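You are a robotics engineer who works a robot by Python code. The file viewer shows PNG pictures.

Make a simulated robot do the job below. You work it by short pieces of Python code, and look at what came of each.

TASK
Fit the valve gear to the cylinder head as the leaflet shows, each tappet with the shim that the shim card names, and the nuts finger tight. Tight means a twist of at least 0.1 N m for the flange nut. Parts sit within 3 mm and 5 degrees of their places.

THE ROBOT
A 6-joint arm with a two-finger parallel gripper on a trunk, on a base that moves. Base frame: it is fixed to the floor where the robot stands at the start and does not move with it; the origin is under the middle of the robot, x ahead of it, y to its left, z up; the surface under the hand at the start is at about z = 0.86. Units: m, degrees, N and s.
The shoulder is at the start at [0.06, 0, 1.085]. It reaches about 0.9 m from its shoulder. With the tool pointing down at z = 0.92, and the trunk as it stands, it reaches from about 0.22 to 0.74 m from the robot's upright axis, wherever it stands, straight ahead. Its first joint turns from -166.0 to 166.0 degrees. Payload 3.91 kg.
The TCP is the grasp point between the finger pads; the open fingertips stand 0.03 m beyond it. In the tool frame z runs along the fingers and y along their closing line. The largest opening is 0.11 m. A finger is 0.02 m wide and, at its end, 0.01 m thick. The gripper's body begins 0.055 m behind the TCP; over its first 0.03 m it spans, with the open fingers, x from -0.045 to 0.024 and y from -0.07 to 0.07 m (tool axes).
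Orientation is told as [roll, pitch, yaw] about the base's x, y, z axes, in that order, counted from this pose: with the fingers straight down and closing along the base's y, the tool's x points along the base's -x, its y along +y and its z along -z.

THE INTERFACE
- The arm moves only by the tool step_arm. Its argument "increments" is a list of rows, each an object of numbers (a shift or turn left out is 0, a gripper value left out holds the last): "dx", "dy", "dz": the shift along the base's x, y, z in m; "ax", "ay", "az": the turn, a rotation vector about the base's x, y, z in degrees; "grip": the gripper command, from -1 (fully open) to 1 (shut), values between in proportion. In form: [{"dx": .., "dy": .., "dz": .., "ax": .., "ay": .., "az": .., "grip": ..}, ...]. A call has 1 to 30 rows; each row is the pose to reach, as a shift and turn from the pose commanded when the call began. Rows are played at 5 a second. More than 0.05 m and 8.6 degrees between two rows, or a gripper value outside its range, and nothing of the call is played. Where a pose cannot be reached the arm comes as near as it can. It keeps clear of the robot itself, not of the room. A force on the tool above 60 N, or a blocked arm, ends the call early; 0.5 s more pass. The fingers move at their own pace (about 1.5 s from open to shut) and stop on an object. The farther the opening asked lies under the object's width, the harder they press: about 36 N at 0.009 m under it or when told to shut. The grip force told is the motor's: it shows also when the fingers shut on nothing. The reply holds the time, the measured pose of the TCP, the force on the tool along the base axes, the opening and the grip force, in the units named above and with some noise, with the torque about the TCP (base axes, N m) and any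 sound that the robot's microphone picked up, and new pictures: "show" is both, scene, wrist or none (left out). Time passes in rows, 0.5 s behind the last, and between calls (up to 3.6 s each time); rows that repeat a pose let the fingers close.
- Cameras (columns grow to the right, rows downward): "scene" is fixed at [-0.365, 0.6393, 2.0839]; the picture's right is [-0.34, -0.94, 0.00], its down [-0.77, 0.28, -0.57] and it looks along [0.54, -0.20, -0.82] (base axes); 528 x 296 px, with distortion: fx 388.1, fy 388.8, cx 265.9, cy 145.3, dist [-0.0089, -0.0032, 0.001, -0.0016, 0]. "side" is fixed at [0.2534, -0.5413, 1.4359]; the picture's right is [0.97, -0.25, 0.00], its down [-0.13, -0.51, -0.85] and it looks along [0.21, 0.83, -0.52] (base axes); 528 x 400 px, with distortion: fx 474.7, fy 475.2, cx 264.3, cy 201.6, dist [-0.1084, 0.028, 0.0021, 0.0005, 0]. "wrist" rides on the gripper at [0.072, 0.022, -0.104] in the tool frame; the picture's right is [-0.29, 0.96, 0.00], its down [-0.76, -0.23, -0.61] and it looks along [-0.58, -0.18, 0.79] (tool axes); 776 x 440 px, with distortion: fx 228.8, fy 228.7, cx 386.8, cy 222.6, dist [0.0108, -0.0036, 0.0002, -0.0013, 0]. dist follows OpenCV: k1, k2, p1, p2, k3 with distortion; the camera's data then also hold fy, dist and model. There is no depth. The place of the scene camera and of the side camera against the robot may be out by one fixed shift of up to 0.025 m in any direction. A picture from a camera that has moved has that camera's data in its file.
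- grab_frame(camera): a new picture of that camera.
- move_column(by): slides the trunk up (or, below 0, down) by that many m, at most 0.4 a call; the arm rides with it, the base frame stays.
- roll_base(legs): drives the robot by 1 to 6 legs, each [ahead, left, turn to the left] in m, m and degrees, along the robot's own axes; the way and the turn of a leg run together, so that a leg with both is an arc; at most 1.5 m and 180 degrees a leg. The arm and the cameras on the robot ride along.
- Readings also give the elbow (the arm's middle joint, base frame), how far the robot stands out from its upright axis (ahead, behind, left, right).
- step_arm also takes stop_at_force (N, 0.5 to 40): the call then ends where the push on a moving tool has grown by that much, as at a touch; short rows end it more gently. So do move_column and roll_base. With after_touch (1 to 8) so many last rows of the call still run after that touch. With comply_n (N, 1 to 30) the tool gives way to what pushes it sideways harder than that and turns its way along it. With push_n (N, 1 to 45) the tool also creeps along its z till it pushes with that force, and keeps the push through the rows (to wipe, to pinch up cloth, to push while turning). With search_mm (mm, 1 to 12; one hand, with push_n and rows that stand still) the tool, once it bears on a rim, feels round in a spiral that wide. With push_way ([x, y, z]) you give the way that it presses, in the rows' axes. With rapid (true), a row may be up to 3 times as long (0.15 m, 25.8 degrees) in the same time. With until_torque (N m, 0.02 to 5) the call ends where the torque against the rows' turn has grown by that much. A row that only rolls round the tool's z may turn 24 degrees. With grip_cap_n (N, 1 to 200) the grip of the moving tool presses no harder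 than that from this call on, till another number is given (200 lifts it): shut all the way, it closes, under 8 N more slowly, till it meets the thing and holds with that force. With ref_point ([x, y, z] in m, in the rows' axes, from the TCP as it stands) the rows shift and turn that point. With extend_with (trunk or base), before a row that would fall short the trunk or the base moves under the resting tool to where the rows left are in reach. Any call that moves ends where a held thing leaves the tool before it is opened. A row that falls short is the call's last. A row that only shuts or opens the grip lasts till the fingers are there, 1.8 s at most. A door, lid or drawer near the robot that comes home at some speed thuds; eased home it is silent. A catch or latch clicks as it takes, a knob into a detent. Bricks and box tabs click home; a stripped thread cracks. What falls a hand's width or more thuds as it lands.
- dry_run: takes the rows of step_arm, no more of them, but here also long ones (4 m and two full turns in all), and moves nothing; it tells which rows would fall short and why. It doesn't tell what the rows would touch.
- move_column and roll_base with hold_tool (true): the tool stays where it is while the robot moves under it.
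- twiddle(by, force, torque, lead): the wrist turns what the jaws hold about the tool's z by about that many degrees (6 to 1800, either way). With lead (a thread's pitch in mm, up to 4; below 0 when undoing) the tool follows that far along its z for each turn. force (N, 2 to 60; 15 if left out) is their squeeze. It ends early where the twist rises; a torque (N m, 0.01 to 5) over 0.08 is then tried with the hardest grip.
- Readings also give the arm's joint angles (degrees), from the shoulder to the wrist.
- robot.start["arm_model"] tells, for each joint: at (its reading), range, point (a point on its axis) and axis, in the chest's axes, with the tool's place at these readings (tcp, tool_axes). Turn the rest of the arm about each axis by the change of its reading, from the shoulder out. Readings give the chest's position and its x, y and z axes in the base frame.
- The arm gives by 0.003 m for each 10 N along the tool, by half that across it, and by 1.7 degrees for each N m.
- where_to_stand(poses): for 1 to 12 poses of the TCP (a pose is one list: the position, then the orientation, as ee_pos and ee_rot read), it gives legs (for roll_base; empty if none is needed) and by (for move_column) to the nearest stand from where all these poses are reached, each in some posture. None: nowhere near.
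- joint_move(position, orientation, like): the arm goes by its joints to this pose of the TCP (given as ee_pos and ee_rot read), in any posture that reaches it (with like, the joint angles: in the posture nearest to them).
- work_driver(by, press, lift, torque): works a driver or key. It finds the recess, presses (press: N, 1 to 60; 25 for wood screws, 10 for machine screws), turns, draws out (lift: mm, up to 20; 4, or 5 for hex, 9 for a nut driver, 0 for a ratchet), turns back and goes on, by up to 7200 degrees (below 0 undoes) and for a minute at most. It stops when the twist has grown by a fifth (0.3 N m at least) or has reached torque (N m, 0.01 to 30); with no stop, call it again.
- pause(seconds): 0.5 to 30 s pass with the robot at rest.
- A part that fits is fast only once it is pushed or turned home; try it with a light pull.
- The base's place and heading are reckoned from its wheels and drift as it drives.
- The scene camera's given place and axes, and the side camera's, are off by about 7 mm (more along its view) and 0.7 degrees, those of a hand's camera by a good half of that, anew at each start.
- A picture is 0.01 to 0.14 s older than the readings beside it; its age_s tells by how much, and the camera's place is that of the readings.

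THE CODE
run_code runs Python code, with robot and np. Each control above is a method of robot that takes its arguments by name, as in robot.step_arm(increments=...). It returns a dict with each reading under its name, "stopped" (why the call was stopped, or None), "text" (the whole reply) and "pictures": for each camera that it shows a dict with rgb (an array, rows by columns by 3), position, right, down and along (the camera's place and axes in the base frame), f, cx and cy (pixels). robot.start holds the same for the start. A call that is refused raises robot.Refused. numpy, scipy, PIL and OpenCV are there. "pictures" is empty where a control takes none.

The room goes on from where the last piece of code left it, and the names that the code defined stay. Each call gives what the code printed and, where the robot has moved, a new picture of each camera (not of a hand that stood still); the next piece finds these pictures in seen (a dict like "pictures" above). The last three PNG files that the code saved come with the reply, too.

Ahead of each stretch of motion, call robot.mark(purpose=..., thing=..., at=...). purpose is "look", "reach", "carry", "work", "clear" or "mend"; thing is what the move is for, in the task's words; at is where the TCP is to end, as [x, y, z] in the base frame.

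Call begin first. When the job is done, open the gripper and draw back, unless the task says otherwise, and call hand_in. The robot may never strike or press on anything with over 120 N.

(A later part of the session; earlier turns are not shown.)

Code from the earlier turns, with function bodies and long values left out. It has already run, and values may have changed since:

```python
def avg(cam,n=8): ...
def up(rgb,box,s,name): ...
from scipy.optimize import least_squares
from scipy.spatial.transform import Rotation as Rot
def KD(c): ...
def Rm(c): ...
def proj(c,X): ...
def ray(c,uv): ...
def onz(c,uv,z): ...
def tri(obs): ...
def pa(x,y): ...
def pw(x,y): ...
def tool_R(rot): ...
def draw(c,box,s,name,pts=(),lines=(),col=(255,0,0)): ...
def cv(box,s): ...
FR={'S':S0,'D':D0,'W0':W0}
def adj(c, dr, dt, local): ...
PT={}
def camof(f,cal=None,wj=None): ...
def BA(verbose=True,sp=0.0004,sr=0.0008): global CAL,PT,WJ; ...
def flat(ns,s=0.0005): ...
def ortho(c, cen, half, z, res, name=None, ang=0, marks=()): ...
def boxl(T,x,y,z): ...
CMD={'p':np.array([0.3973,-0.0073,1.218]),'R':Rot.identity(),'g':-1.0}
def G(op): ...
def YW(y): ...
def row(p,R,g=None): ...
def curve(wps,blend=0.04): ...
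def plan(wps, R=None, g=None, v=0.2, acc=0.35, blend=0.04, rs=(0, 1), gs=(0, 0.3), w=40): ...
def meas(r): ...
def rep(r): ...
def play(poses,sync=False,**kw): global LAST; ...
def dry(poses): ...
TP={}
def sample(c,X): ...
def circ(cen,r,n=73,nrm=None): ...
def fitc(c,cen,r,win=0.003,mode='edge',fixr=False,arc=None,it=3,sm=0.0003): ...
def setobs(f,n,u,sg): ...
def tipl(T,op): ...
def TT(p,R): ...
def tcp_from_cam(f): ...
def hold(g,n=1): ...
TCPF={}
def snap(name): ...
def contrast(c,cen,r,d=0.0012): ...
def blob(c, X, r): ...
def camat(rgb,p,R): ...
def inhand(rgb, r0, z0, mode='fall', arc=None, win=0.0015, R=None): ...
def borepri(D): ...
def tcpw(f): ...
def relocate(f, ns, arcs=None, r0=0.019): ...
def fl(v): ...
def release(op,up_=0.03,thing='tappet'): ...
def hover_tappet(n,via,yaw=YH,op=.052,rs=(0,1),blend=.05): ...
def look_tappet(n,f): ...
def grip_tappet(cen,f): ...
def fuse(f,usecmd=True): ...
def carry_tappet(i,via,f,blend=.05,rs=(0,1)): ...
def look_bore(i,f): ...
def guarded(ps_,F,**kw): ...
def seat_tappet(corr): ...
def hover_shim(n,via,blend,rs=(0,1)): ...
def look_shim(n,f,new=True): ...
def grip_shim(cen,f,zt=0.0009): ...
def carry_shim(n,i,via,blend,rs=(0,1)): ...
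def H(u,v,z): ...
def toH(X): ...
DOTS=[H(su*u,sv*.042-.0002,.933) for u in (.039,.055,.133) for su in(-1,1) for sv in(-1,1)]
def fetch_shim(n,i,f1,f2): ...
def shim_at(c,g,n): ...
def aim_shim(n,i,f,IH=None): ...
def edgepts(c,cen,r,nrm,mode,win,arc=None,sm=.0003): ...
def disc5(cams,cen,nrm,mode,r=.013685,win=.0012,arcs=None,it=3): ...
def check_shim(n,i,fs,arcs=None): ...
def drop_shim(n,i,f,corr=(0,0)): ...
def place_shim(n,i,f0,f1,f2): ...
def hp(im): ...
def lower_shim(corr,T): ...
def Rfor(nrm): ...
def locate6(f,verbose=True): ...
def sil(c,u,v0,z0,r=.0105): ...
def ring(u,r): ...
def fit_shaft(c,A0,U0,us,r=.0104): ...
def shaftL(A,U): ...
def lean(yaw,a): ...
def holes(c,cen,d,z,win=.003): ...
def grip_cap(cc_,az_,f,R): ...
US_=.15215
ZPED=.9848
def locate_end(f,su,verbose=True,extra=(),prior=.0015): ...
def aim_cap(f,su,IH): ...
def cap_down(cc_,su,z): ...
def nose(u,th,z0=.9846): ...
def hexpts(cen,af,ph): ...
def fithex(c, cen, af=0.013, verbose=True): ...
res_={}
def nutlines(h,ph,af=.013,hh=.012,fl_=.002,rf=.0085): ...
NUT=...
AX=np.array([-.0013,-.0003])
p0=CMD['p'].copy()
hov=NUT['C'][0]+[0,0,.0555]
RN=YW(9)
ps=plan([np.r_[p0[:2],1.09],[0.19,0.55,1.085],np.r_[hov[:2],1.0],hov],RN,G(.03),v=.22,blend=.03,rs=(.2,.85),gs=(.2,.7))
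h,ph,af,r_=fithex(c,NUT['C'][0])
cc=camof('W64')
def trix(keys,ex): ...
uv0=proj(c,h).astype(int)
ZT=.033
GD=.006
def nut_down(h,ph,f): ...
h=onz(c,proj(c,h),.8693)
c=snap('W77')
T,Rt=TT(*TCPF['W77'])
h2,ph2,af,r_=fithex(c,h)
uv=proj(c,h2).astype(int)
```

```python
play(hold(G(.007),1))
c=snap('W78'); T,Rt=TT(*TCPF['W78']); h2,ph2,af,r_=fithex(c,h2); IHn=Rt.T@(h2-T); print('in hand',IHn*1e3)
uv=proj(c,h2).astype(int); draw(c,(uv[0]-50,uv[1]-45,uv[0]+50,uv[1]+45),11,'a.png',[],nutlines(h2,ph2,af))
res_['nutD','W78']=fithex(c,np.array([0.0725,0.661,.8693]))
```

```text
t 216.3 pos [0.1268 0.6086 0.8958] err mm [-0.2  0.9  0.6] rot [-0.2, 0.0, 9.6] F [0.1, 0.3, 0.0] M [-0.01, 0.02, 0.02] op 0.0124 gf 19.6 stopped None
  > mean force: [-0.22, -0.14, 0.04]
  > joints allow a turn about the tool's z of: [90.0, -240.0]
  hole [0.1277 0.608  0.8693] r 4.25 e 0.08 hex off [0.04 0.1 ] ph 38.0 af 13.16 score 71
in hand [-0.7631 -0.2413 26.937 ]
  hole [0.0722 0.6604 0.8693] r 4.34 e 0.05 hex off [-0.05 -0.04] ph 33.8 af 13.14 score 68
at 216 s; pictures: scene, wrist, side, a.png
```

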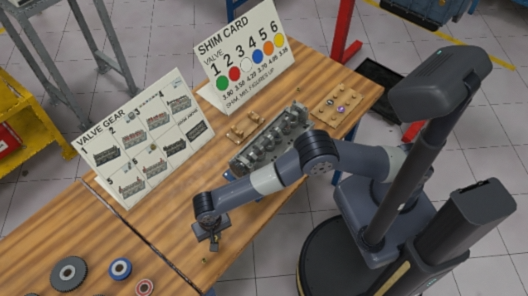

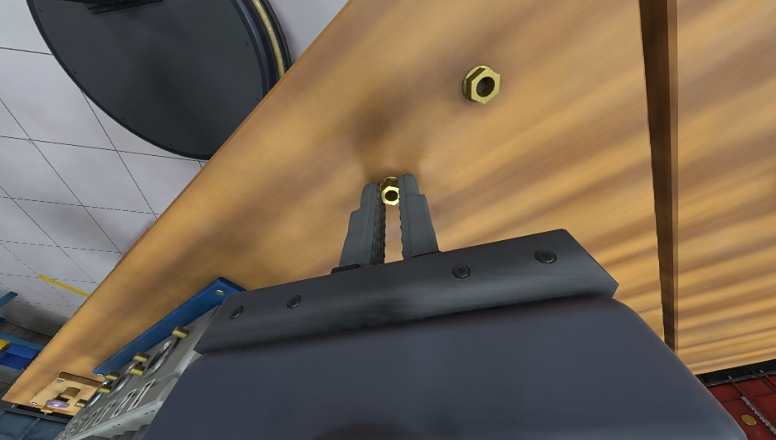

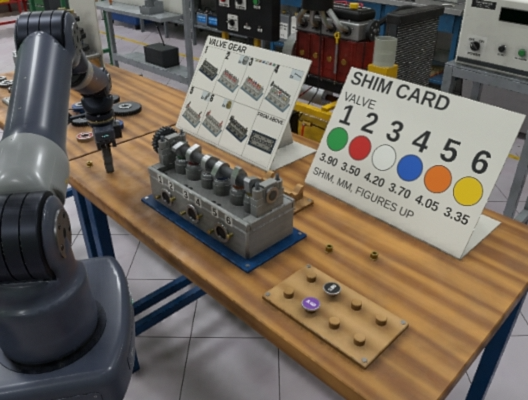

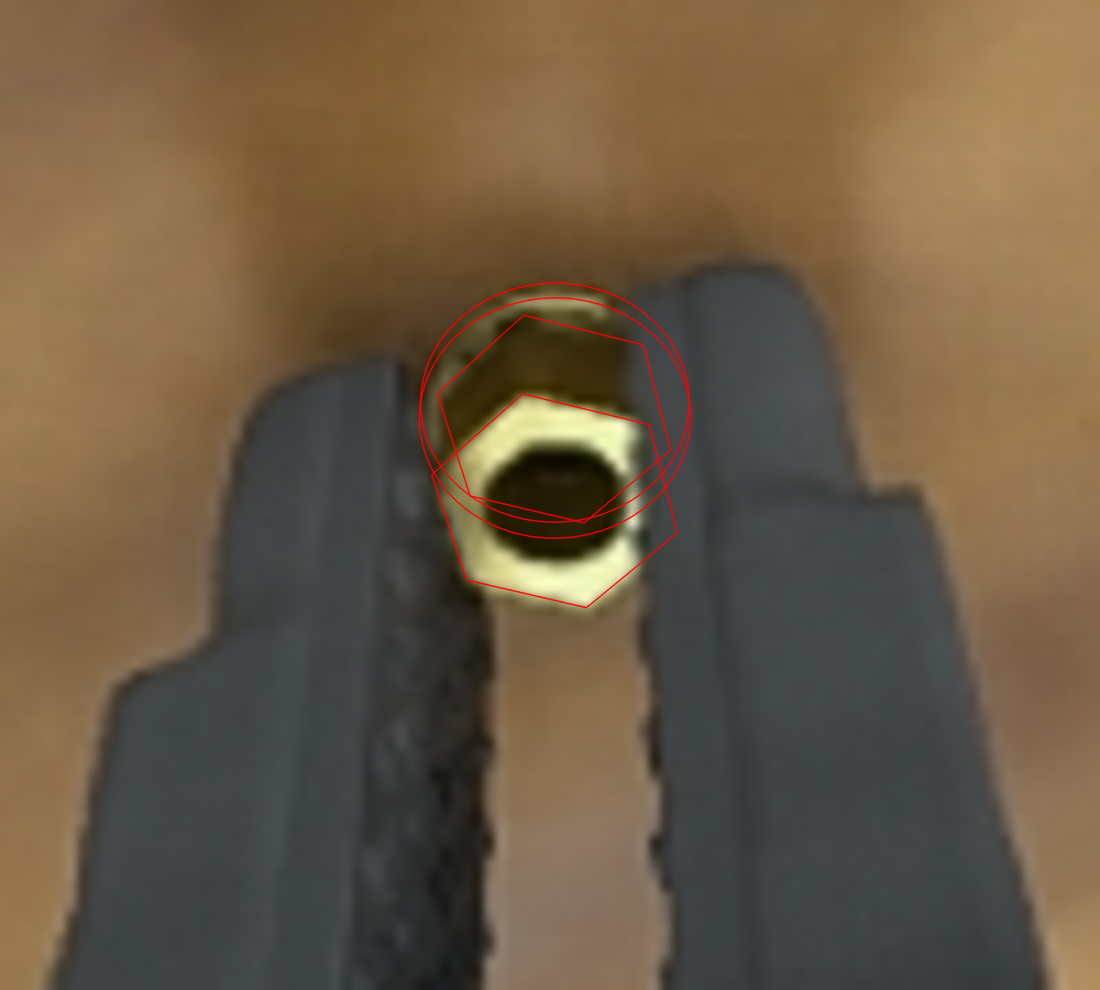

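```python
ZS=1.0143
def offv(su,R):
    Rt=TT([0,0,0],R)[1]; m=np.array([-.00035,.002,.001]) if su<0 else np.array([-.0003,.0015,.0012])
    return m+Rt@np.array([.0015,.00035,0])
def nut_carry(su,sv,yaw,IH,via=(),v=.2,rs=(.2,.85)):
    R=YW(yaw); tgt=H(su*US_,sv*.0262,ZS+.012+.025)-TT([0,0,0],R)[1]@IH-offv(su,R); p0=CMD['p'].copy()
    ps=plan([np.r_[p0[:2],1.09]]+list(via)+[np.r_[tgt[:2],1.095],tgt],R,v=v,acc=.3,blend=.03,rs=rs)+[(tgt,R,None)]
    return ps,tgt
ps,tgt=nut_carry(-1,1,0,IHn); dry(ps)
robot.mark(purpose='carry',thing='first flange nut onto the far stud at the gear end',at=fl(tgt-[0,0,.026]))
play(ps)
c=snap('W79'); T,Rt=TT(*TCPF['W79']); h2,ph2,af,r_=fithex(c,T+Rt@IHn); print('in hand',Rt.T@(h2-T)*1e3)
c=camat(FR['W79']['rgb'],TP['W79'][0]+offv(-1,CMD['R']),TCPF['W79'][1])
L=[circ(H(-US_,sv*.0262,z),r) for sv in(-1,1) for z,r in((ZS,.004),(ZPED+.018,.009))]+[circ(X,.0055) for X in DOTS]
draw(c,(300,100,480,240),7,'a.png',[],L); up(c['rgb'],(340,130,430,210),12,'b.png')
```

```text
every row is in reach
t 219.7 pos [0.316  0.4636 1.0783] err mm [ 1.1 -0.2  1.1] rot [-0.3, -0.1, 0.2] F [-0.5, 0.1, 0.1] M [0.0, -0.02, 0.0] op 0.0124 gf 19.6 stopped None
  > joints allow a turn about the tool's z of: [110.0, -230.0]
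  hole [0.3157 0.4633 1.0514] r 4.26 e 0.05 hex off [0.11 0.03] ph 31.5 af 13.18 score 89
in hand [-0.7444 -0.2493 26.937 ]
at 220 s; pictures: scene, wrist, side, a.png, b.png
```

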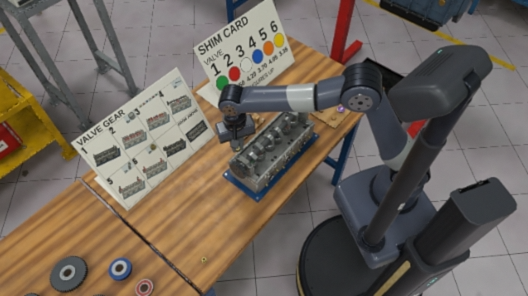

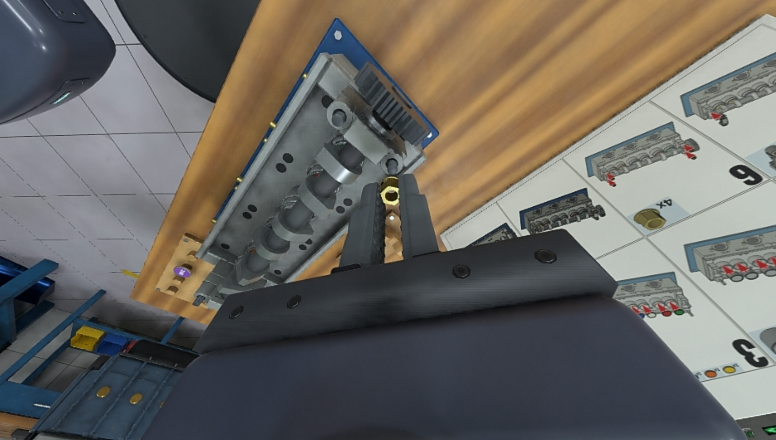

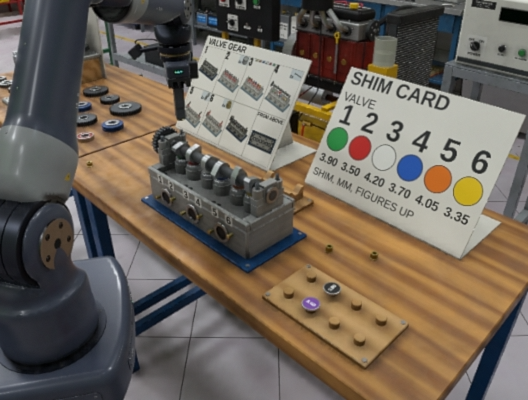

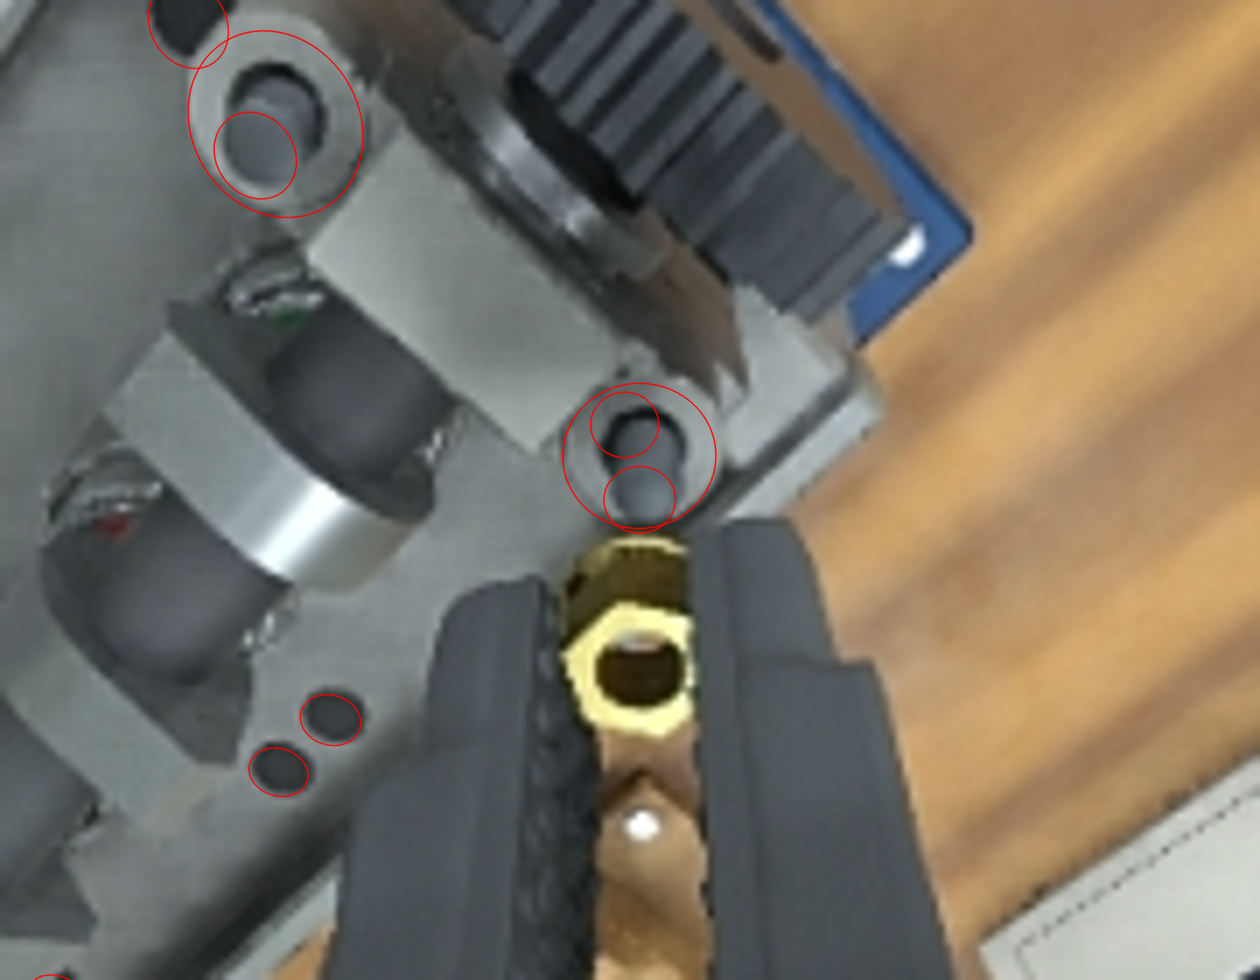

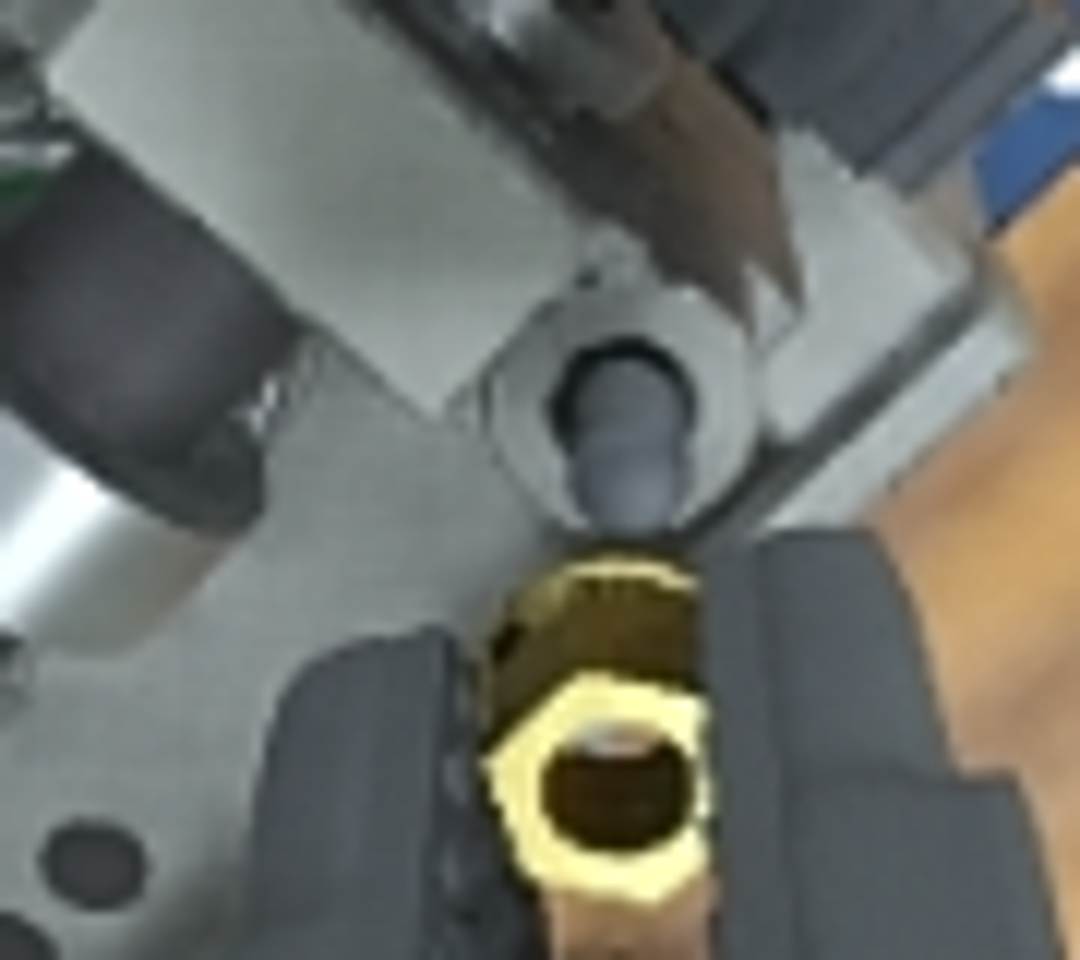

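```python
def locate2(f,su,verbose=True,prior=.0015):
    T0=TP[f][0]+offv(su,TP[f][1]); c=camat(FR[f]['rgb'],T0,TCPF[f][1]); c0=c
    for it in range(3):
        ob=[]
        for X in DOTS:
            uv=proj(c,X)
            if not(15<uv[0]<760 and 15<uv[1]<300) or (X-c['position'])@c['along']<0.02: continue
            cen,r_,e=fitc(c,X,.0055,win=.0025 if it==0 else .0015,mode='rise',sm=.0004)
            I=sample(c,circ(cen,r_*.4)).mean(1); O=sample(c,circ(cen,r_+.0016)).mean(1)
            if e<.0002 and abs(r_-.0056)<.0005 and np.percentile(O-I,5)>12 and I.std()<6 and (it==0 or np.linalg.norm(proj(c,cen)-uv)<1.0): ob.append((X,proj(c,cen),.25))
        for n in('b1','b2','b3'):
            uv=proj(c,PT[n])
            if 10<uv[0]<765 and 10<uv[1]<230 and (PT[n]-c['position'])@c['along']>0.02 and sample(c,circ(PT[n],.0015)).min(1).mean()>150:
                q=proj(c,blob(c,PT[n],.008))
                if np.linalg.norm(q-uv)<(3 if it==0 else 1.5): ob.append((PT[n],q,.5))
        def cam(x): return adj(c0,Rm(c0)@x[3:],x[:3],False)
        def res(x): return np.r_[np.concatenate([(proj(cam(x),o[0])-o[1])/o[2] for o in ob]),x[:3]/prior,x[3:]/.002]
        s=least_squares(res,np.zeros(6),x_scale=.001,loss='soft_l1',f_scale=2); c=cam(s.x)
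    dR=Rot.from_rotvec(s.x[3:]); T=c['position']+dR.apply(T0-c0['position']); Rt=dR.as_matrix()@TT(*TCPF[f])[1]
    if verbose: print('marks',[(tuple((toH(o[0])[:2]*1e3).round().tolist()),(proj(c,o[0])-o[1]).round(1).tolist()) for o in ob],'\n tcp-cmd',((T-TP[f][0])*1e3).round(2),'rot',np.degrees(s.x[3:]).round(2))
    return c,T,Rt
def aim_nut(f,su,sv,IH):
    c,T,Rt=locate2(f,su); h,ph,af,r_=fithex(c,T+Rt@IH); S=H(su*US_,sv*.0262,ZS); b=h+Rt[:,2]*.012
    print('nut bottom - stud top: uvz',((toH(b)-toH(S))*1e3).round(2),'tool',(Rt.T@(b-S)*1e3).round(2),'in hand',(Rt.T@(h-T)*1e3).round(2))
    L=[circ(H(su*US_,s_*.0262,z),r) for s_ in(-1,1) for z,r in((ZS,.004),(ZPED+.018,.00475))]+[circ(b,.0085)]
    uv=np.array([proj(c,H(su*US_,s_*.0262,ZS)) for s_ in(-1,1)]+[proj(c,h)]); lo=(uv.min(0)-22).astype(int); hi=(uv.max(0)+22).astype(int)
    draw(c,(lo[0],lo[1],hi[0],hi[1]),int(1100/max(hi-lo)),'a.png',[],L)
    return b,S
b,S=aim_nut('W79',-1,1,IHn)
```

```text
marks [((-39.0, -42.0), [0.2, 0.1]), ((-39.0, 42.0), [-0.1, -0.0]), ((39.0, -42.0), [-0.0, -0.1]), ((-55.0, -42.0), [0.1, 0.1]), ((-55.0, 42.0), [-0.0, 0.0]), ((55.0, -42.0), [-0.1, -0.0]), ((55.0, 42.0), [-0.0, -0.0]), ((133.0, -42.0), [0.1, -0.0]), ((133.0, 42.0), [0.0, 0.0]), ((-174.0, -75.0), [-0.5, -0.3])] 
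 tcp-cmd [-1.14  1.27  1.03] rot [-0.02  0.03  0.06]
  hole [0.3145 0.4648 1.0513] r 4.26 e 0.06 hex off [0.11 0.03] ph 31.6 af 13.17 score 89
nut bottom - stud top: uvz [ 1.39 -0.01 25.04] tool [ -0.69  -1.29 -25.03] in hand [-0.75 -0.25 26.94]
at 220 s; pictures: a.png
```

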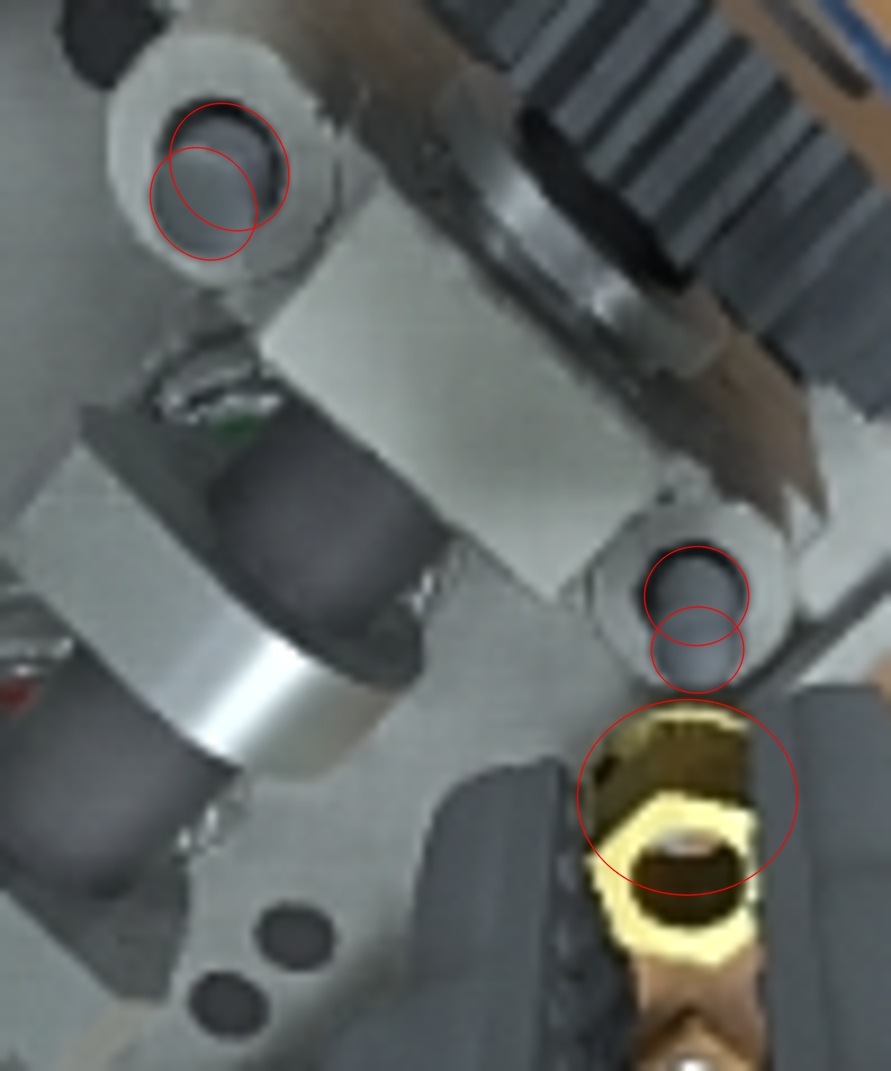

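```python
def nut_near(b,S,gap=.002):
    p=CMD['p']+(S+[0,0,gap]-b)
    return play(plan([p+[0,0,.004],p],v=.04,acc=.1,blend=.003)+[(p,CMD['R'],None)])
nut_near(b,S)
snap('W80'); b,S=aim_nut('W80',-1,1,IHn)
```

```text
t 221.0 pos [0.3137 0.4666 1.0562] err mm [-0.5  1.6  2. ] rot [-0.3, -0.1, 0.2] F [-0.1, 0.4, 0.6] M [-0.03, 0.03, 0.02] op 0.0124 gf 19.5 stopped None
  > joints allow a turn about the tool's z of: [110.0, -230.0]
marks [((-39.0, -42.0), [0.1, 0.1]), ((-39.0, 42.0), [0.0, -0.0]), ((39.0, -42.0), [-0.0, -0.1]), ((-55.0, -42.0), [0.1, 0.1]), ((-55.0, 42.0), [-0.1, 0.0]), ((55.0, -42.0), [0.1, -0.0]), ((55.0, 42.0), [-0.1, -0.1]), ((133.0, -42.0), [-0.0, 0.1]), ((-174.0, -75.0), [-0.4, -0.4])] 
 tcp-cmd [-1.8   2.42  1.53] rot [-0.02  0.03  0.04]
  hole [0.3131 0.4671 1.0288] r 4.26 e 0.07 hex off [0.1  0.02] ph 31.4 af 13.15 score 82
nut bottom - stud top: uvz [-1.34 -0.01  2.5 ] tool [ 0.68  1.15 -2.5 ] in hand [-0.74 -0.25 26.94]
at 221 s; pictures: scene, wrist, side, a.png
```

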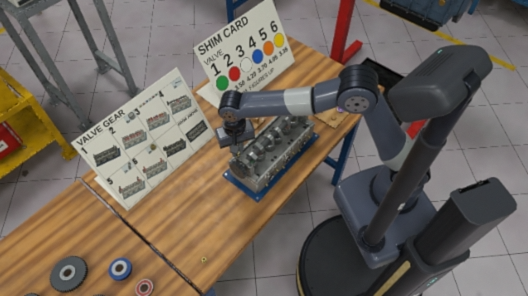

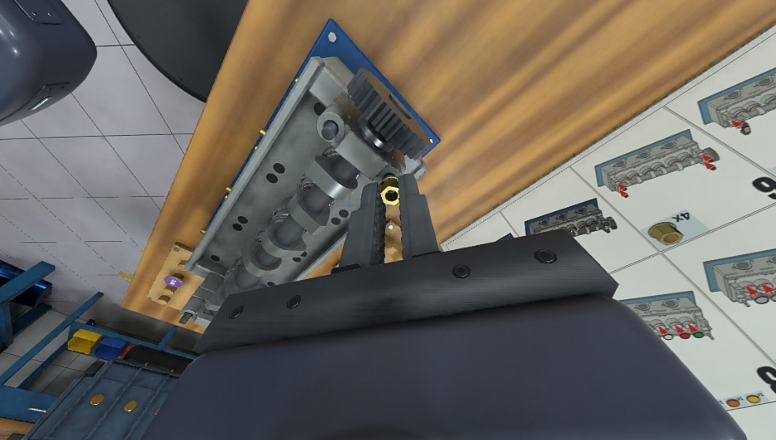

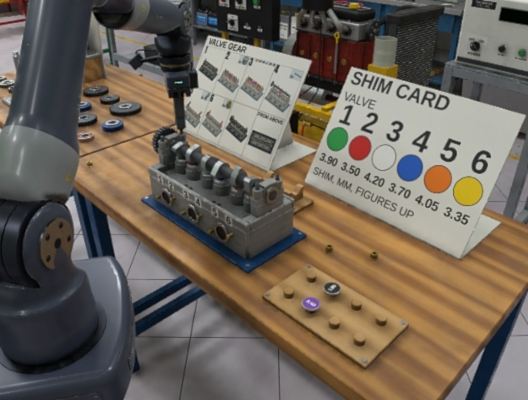

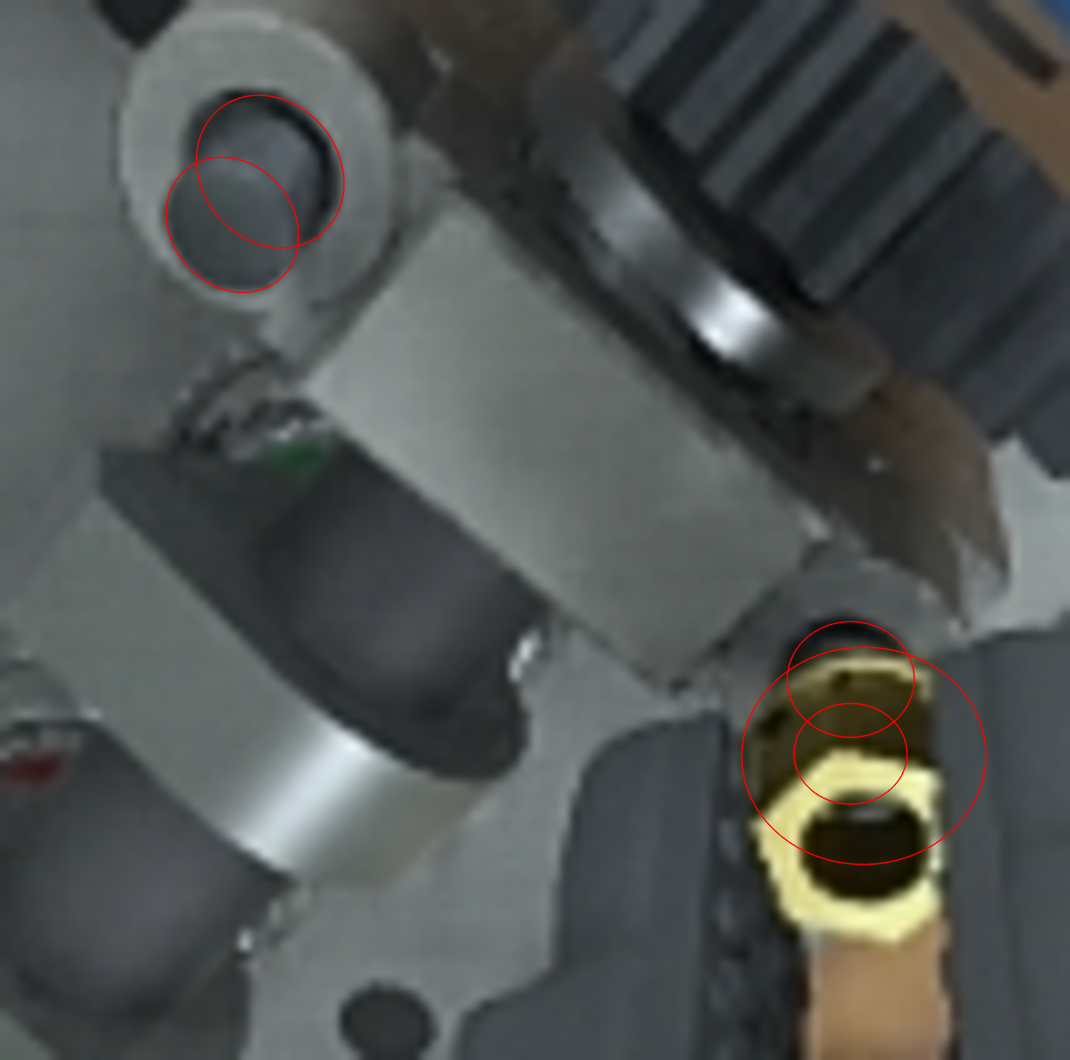

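```python
def nut_set(b,S,k=.85,F=3,deep=.005):
    d=(S-b); p0=CMD['p'].copy(); p=p0+np.r_[k*d[:2],0]; gap=-d[2]
    zs=np.r_[min(.0005,gap/3),np.arange(gap*.6,gap+deep+1e-6,.0008)]
    return guarded([(p-[0,0,z],CMD['R'],None) for z in zs],F)
r=nut_set(b,S); print(r['text'])
snap('W81'); b,S=aim_nut('W81',-1,1,IHn)
```

```text
t 223.7 pos [0.3136 0.4653 1.0482] err mm [-1.2  1.2  1.1] rot [-0.3, -0.1, 0.2] F [-0.2, -0.9, -0.2] M [0.01, 0.04, 0.01] op 0.0124 gf 20.1 stopped stopped in row 9: the force on the tool changed by as much as was asked; the commanded pose now lies on the row's line, as far along as the tool got
  > joints allow a turn about the tool's z of: [110.0, -230.0]
  > stopped in row 9: the force on the tool changed by as much as was asked; the commanded pose now lies on the row's line, as far along as the tool got
cmd now [0.3148 0.4641 1.0471]
time_s: 223.7
ee_pos: [0.3136, 0.4653, 1.0482]
ee_rot: [-0.3, -0.1, 0.2]
ft_force: [-0.2, -0.9, -0.2]
moment: [0.01, 0.04, 0.01]
opening: 0.0124
grasp_force: 20.1
joint angles: [-61.3, 40.9, 0.0, 65.8, -0.1, 73.4, 61.2]
elbow: [0.1649, 0.1886, 1.3793]
joints allow a turn about the tool's z of: [110.0, -230.0]
trunk travel left (down, up): [-0.525, 0.065]
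robot x, y, heading: [-0.0021, 0.0, 0.1]
stands out: [0.367, 0.296, 0.521, 0.296]
chest position: [-0.0001, 0.0028, 1.0835]
chest axes: [[1.0, -0.0001, -0.0003], [0.0001, 1.0, -0.0016], [0.0003, 0.0016, 1.0]]
stopped in row 9: the force on the tool changed by as much as was asked; the commanded pose now lies on the row's line, as far along as the tool got
marks [((-39.0, -42.0), [0.0, -0.0]), ((-39.0, 42.0), [-0.0, 0.1]), ((39.0, -42.0), [0.1, 0.0]), ((-55.0, -42.0), [0.1, 0.1]), ((-55.0, 42.0), [-0.1, -0.0]), ((55.0, -42.0), [-0.0, -0.1]), ((133.0, -42.0), [0.0, 0.0]), ((-174.0, -75.0), [-0.5, -0.4])] 
 tcp-cmd [-2.08  2.03  1.15] rot [-0.01  0.05  0.08]
  hole [0.3132 0.4658 1.0213] r 4.24 e 0.05 hex off [0.   0.09] ph 29.0 af 13.17 score 82
nut bottom - stud top: uvz [-0.16 -0.61 -4.98] tool [ 0.61 -0.15  4.99] in hand [-0.53 -0.21 26.94]
at 224 s; pictures: scene, wrist, side, a.png
```

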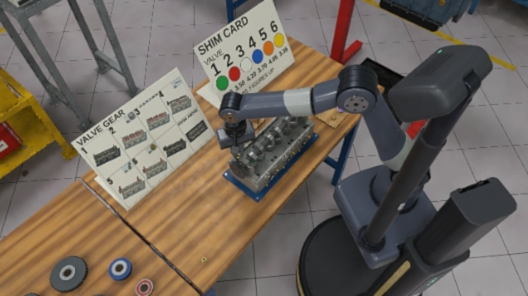

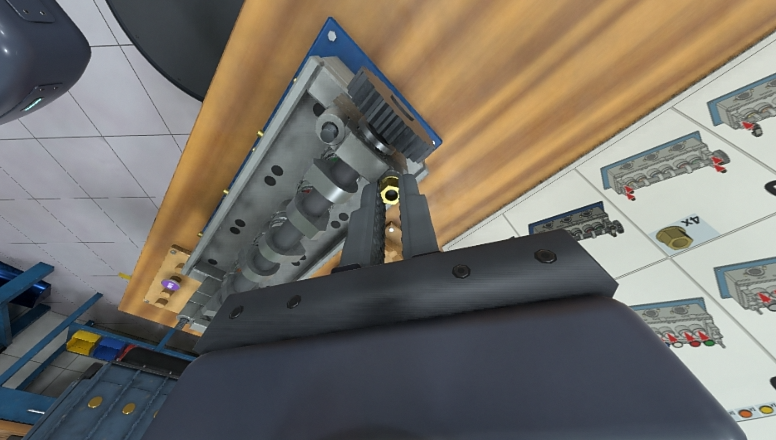

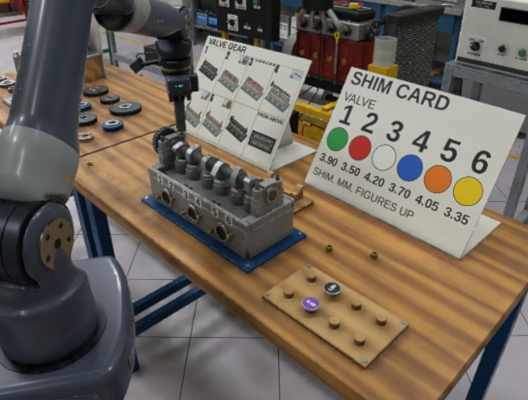

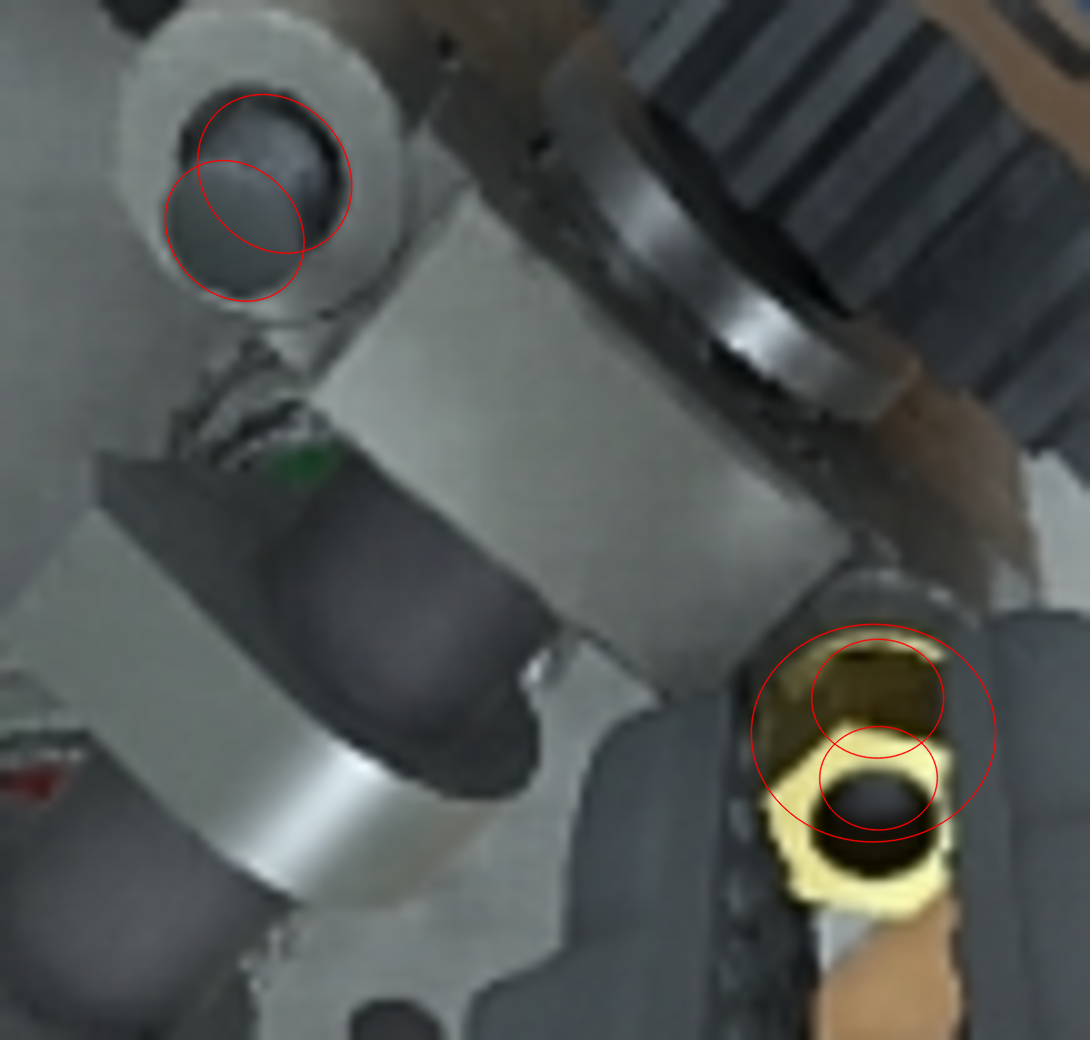

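```python
robot.mark(purpose='work',thing='first flange nut, run it down finger tight',at=fl(CMD['p']-[0,0,.0055]))
r=robot.twiddle(by=360,force=15,torque=0.15,lead=1.25); LAST=r; print(r['text'])
def resync(r):
    p,R=meas(r); return p,R
pm,Rm_=meas(r); print(pm-CMD['p'])
raw=robot.grab_frame(camera='wrist')['pictures']['wrist']; up(raw['rgb'],(330,130,450,240),9,'b.png')
```

```text
time_s: 248.5
ee_pos: [0.3136, 0.4655, 1.0478]
ee_rot: [-0.6, 0.3, -0.6]
ft_force: [0.7, -0.3, 1.6]
mean force: [-0.07, -0.03, -0.17]
moment: [-0.04, -0.01, -0.03]
opening: 0.0216
grasp_force: 0.0
joint angles: [-61.3, 41.1, 0.0, 65.6, 0.0, 73.7, 61.9]
elbow: [0.164, 0.189, 1.3825]
trunk travel left (down, up): [-0.525, 0.065]
robot x, y, heading: [-0.0021, 0.0, 0.1]
stands out: [0.368, 0.296, 0.522, 0.296]
chest position: [0.0, 0.0028, 1.0835]
chest axes: [[1.0, 0.0, -0.0003], [0.0, 1.0, -0.0016], [0.0003, 0.0016, 1.0]]
fingers rolled: 360.0
strokes: 4
[-0.0012  0.0014  0.0007]
at 249 s; pictures: scene, wrist, side, b.png
```

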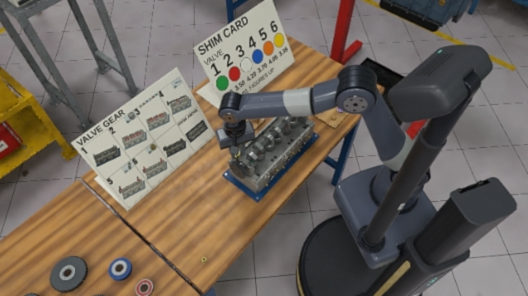

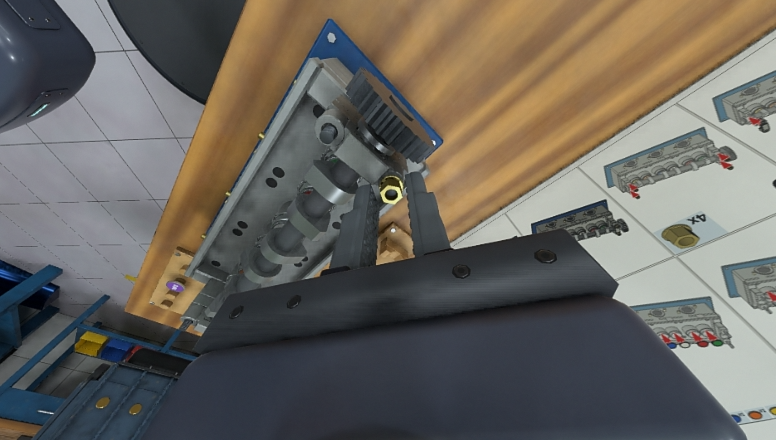

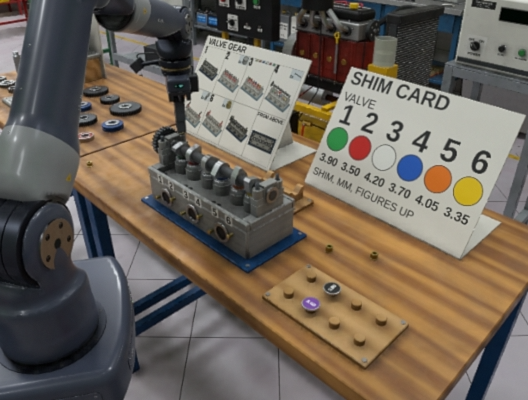

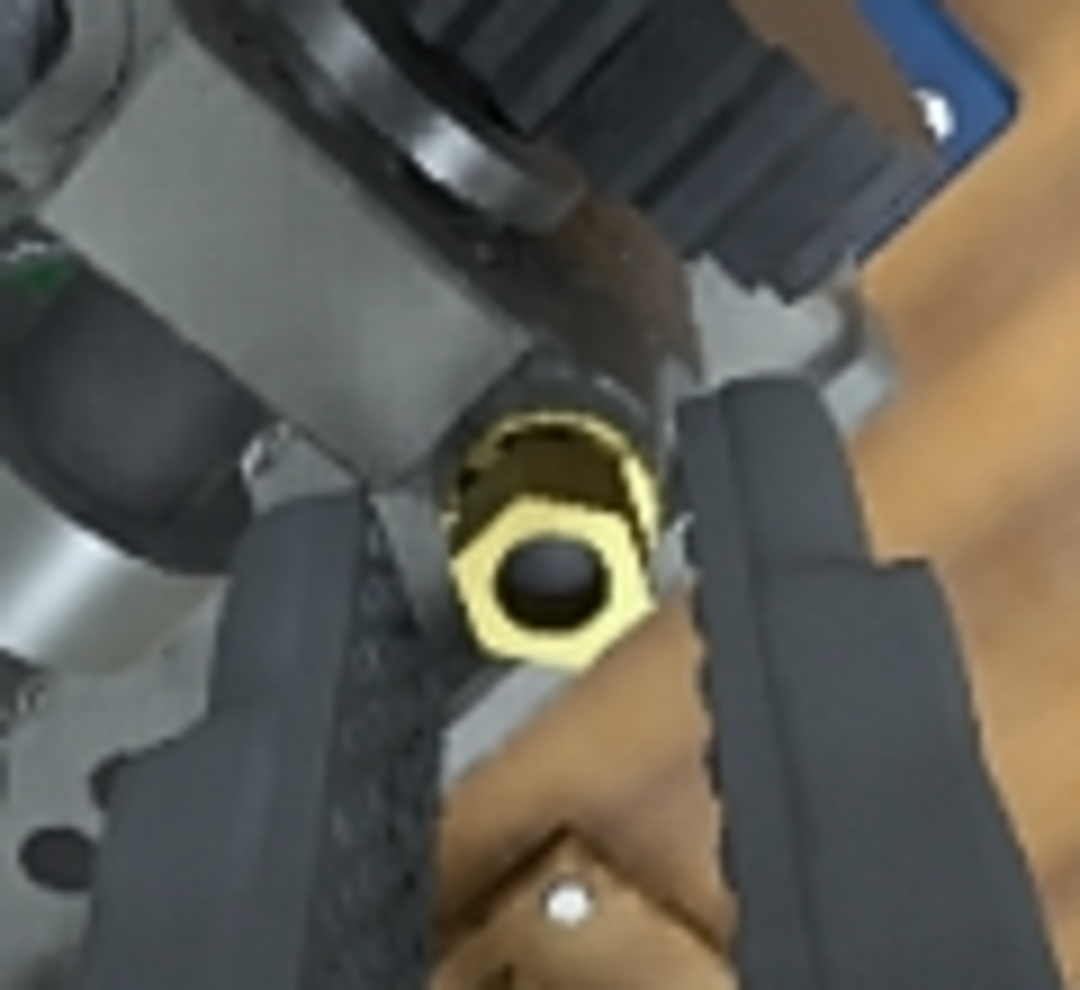

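```python
def nut_height(f,su,sv,zg,verbose=True):
    c,T,Rt=locate2(f,su,verbose); S=H(su*US_,sv*.0262,zg); h,ph,af,r_=fithex(c,S)
    o=c['position']; d_=h-o; t=((S-o)[:2]@d_[:2])/(d_[:2]@d_[:2]); X=o+t*d_
    print('nut top z %.4f  gap under flange %.2f mm, off-axis'%(X[2],(X[2]-.012-ZPED-.018)*1e3),((X-S)[:2]*1e3).round(2),'ph %.1f'%ph,'in hand',(Rt.T@(X-T)*1e3).round(2),'tips z %.4f'%(T[2]-ZT))
    uv=proj(c,X).astype(int); draw(c,(uv[0]-45,uv[1]-45,uv[0]+45,uv[1]+35),12,'a.png',[],nutlines(X,ph)+[circ(H(su*US_,sv*.0262,ZS),.004)])
    return X,T,Rt
CMD['p']=CMD['p']-[0,0,.00125]; CMD['R']=YW(-.8); CMD['g']=G(.0216)
nut_height('W81',-1,1,1.021,False)
snap('W82'); X,T,Rt=nut_height('W82',-1,1,1.019)
```

```text
hole [0.3134 0.4657 1.021 ] r 4.25 e 0.05 hex off [0.   0.08] ph 29.2 af 13.19 score 82
nut top z 1.0204  gap under flange 5.60 mm, off-axis [-0.08 -0.28] ph 29.2 in hand [-1.05 -0.35 27.86] tips z 1.0153
marks [((-39.0, -42.0), [0.0, 0.0]), ((-39.0, 42.0), [0.3, -0.0]), ((39.0, -42.0), [0.0, -0.0]), ((-55.0, -42.0), [-0.0, 0.1]), ((55.0, -42.0), [-0.0, -0.1]), ((133.0, -42.0), [-0.1, -0.0]), ((-174.0, -75.0), [-0.7, -0.2])] 
 tcp-cmd [-2.22  2.45  2.33] rot [-0.05  0.05  0.07]
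  hole [0.3138 0.4658 1.019 ] r 4.33 e 0.06 hex off [ 0.07 -0.05] ph 29.9 af 13.33 score 103
nut top z 1.0190  gap under flange 4.23 mm, off-axis [-0.03 -0.09] ph 29.9 in hand [-1.33 -0.47 29.15] tips z 1.0152
at 249 s; pictures: a.png
```

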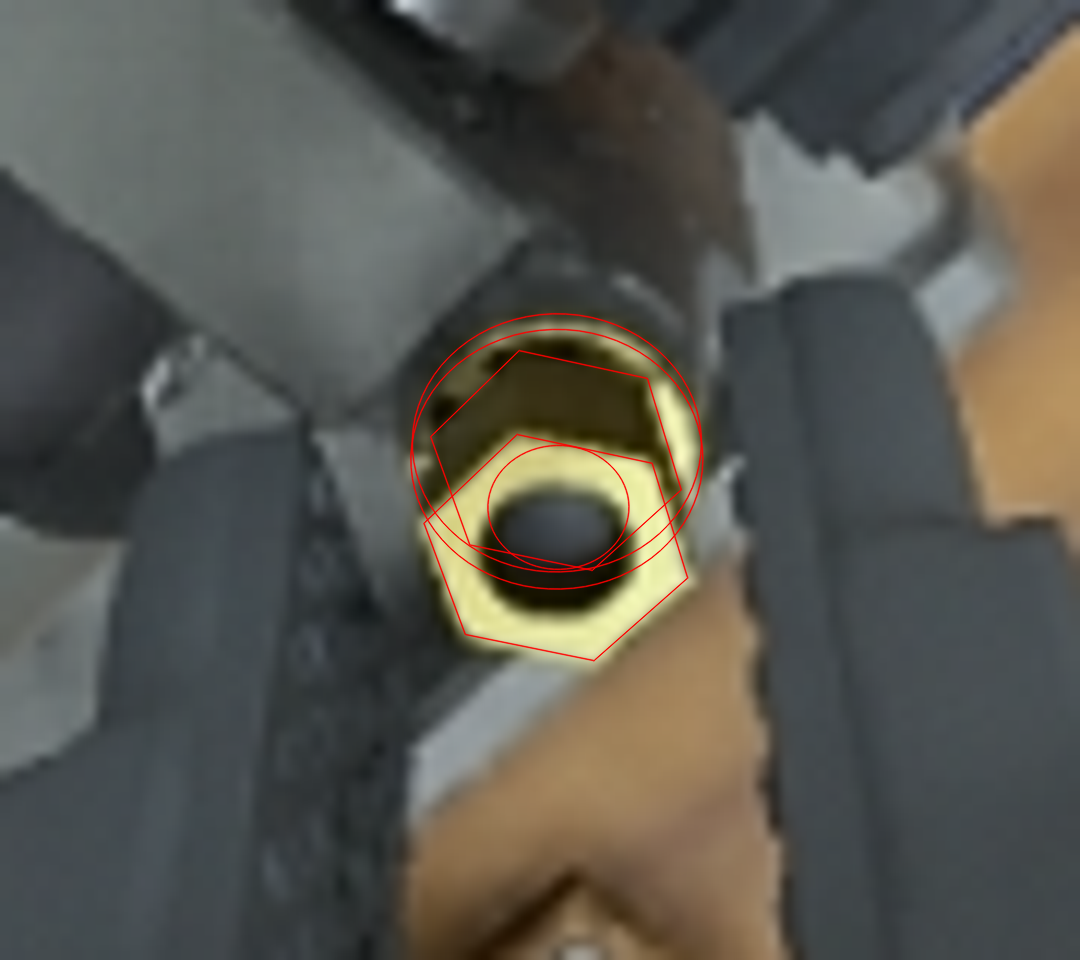

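```python
CMD['p']=meas(LAST)[0]-np.array([-.0007,.001,.0012])
play([(CMD['p']-[0,0,.0025],CMD['R'],None)])
p_before=CMD['p'].copy()
r=robot.twiddle(by=1800,force=15,torque=0.2,lead=1.25); LAST=r; print(r['text'])
pm,Rm_=meas(r); CMD['p']=pm-np.array([-.0007,.001,.0012]); CMD['R']=YW(r['ee_rot'][2]); CMD['g']=G(r['opening'])
snap('W83'); X,T,Rt=nut_height('W83',-1,1,1.015)
```

```text
t 249.0 pos [0.3148 0.4652 1.0434] err mm [ 0.5  0.7 -0.7] rot [-0.6, 0.3, -0.7] F [-0.5, 0.0, -1.5] M [0.0, 0.0, 0.01] op 0.0216 gf 0.1 stopped None
  > joints allow a turn about the tool's z of: [110.0, -230.0]
time_s: 314.9
ee_pos: [0.3139, 0.4663, 1.0408]
ee_rot: [-0.4, -0.8, -91.1]
ft_force: [0.3, 0.7, 0.4]
mean force: [-0.09, 0.01, 0.28]
moment: [0.01, -0.01, -0.03]
opening: 0.021
grasp_force: 0.0
joint angles: [-61.4, 41.9, 0.0, 65.4, 0.0, 73.6, 152.4]
elbow: [0.1668, 0.1966, 1.375]
trunk travel left (down, up): [-0.525, 0.065]
robot x, y, heading: [-0.0021, 0.0, 0.1]
stands out: [0.371, 0.296, 0.567, 0.296]
chest position: [0.0, 0.0028, 1.0835]
chest axes: [[1.0, 0.0, -0.0003], [0.0, 1.0, -0.0016], [0.0003, 0.0016, 1.0]]
fingers rolled: 1170.0
strokes: 8
marks [((-39.0, 42.0), [-0.0, -0.0]), ((-55.0, 42.0), [0.0, 0.1]), ((-133.0, 42.0), [-0.0, -0.0])] 
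 tcp-cmd [-0.99  2.27  1.86] rot [-0.04  0.02 -0.02]
  hole [0.313  0.4646 1.015 ] r 4.38 e 0.07 hex off [-1.16  0.71] ph 13.6 af 13.93 score 4
nut top z 1.0174  gap under flange 2.58 mm, off-axis [-0.38  0.11] ph 13.6 in hand [-1.29 -0.04 24.09] tips z 1.0085
at 315 s; pictures: scene, wrist, side, a.png
```

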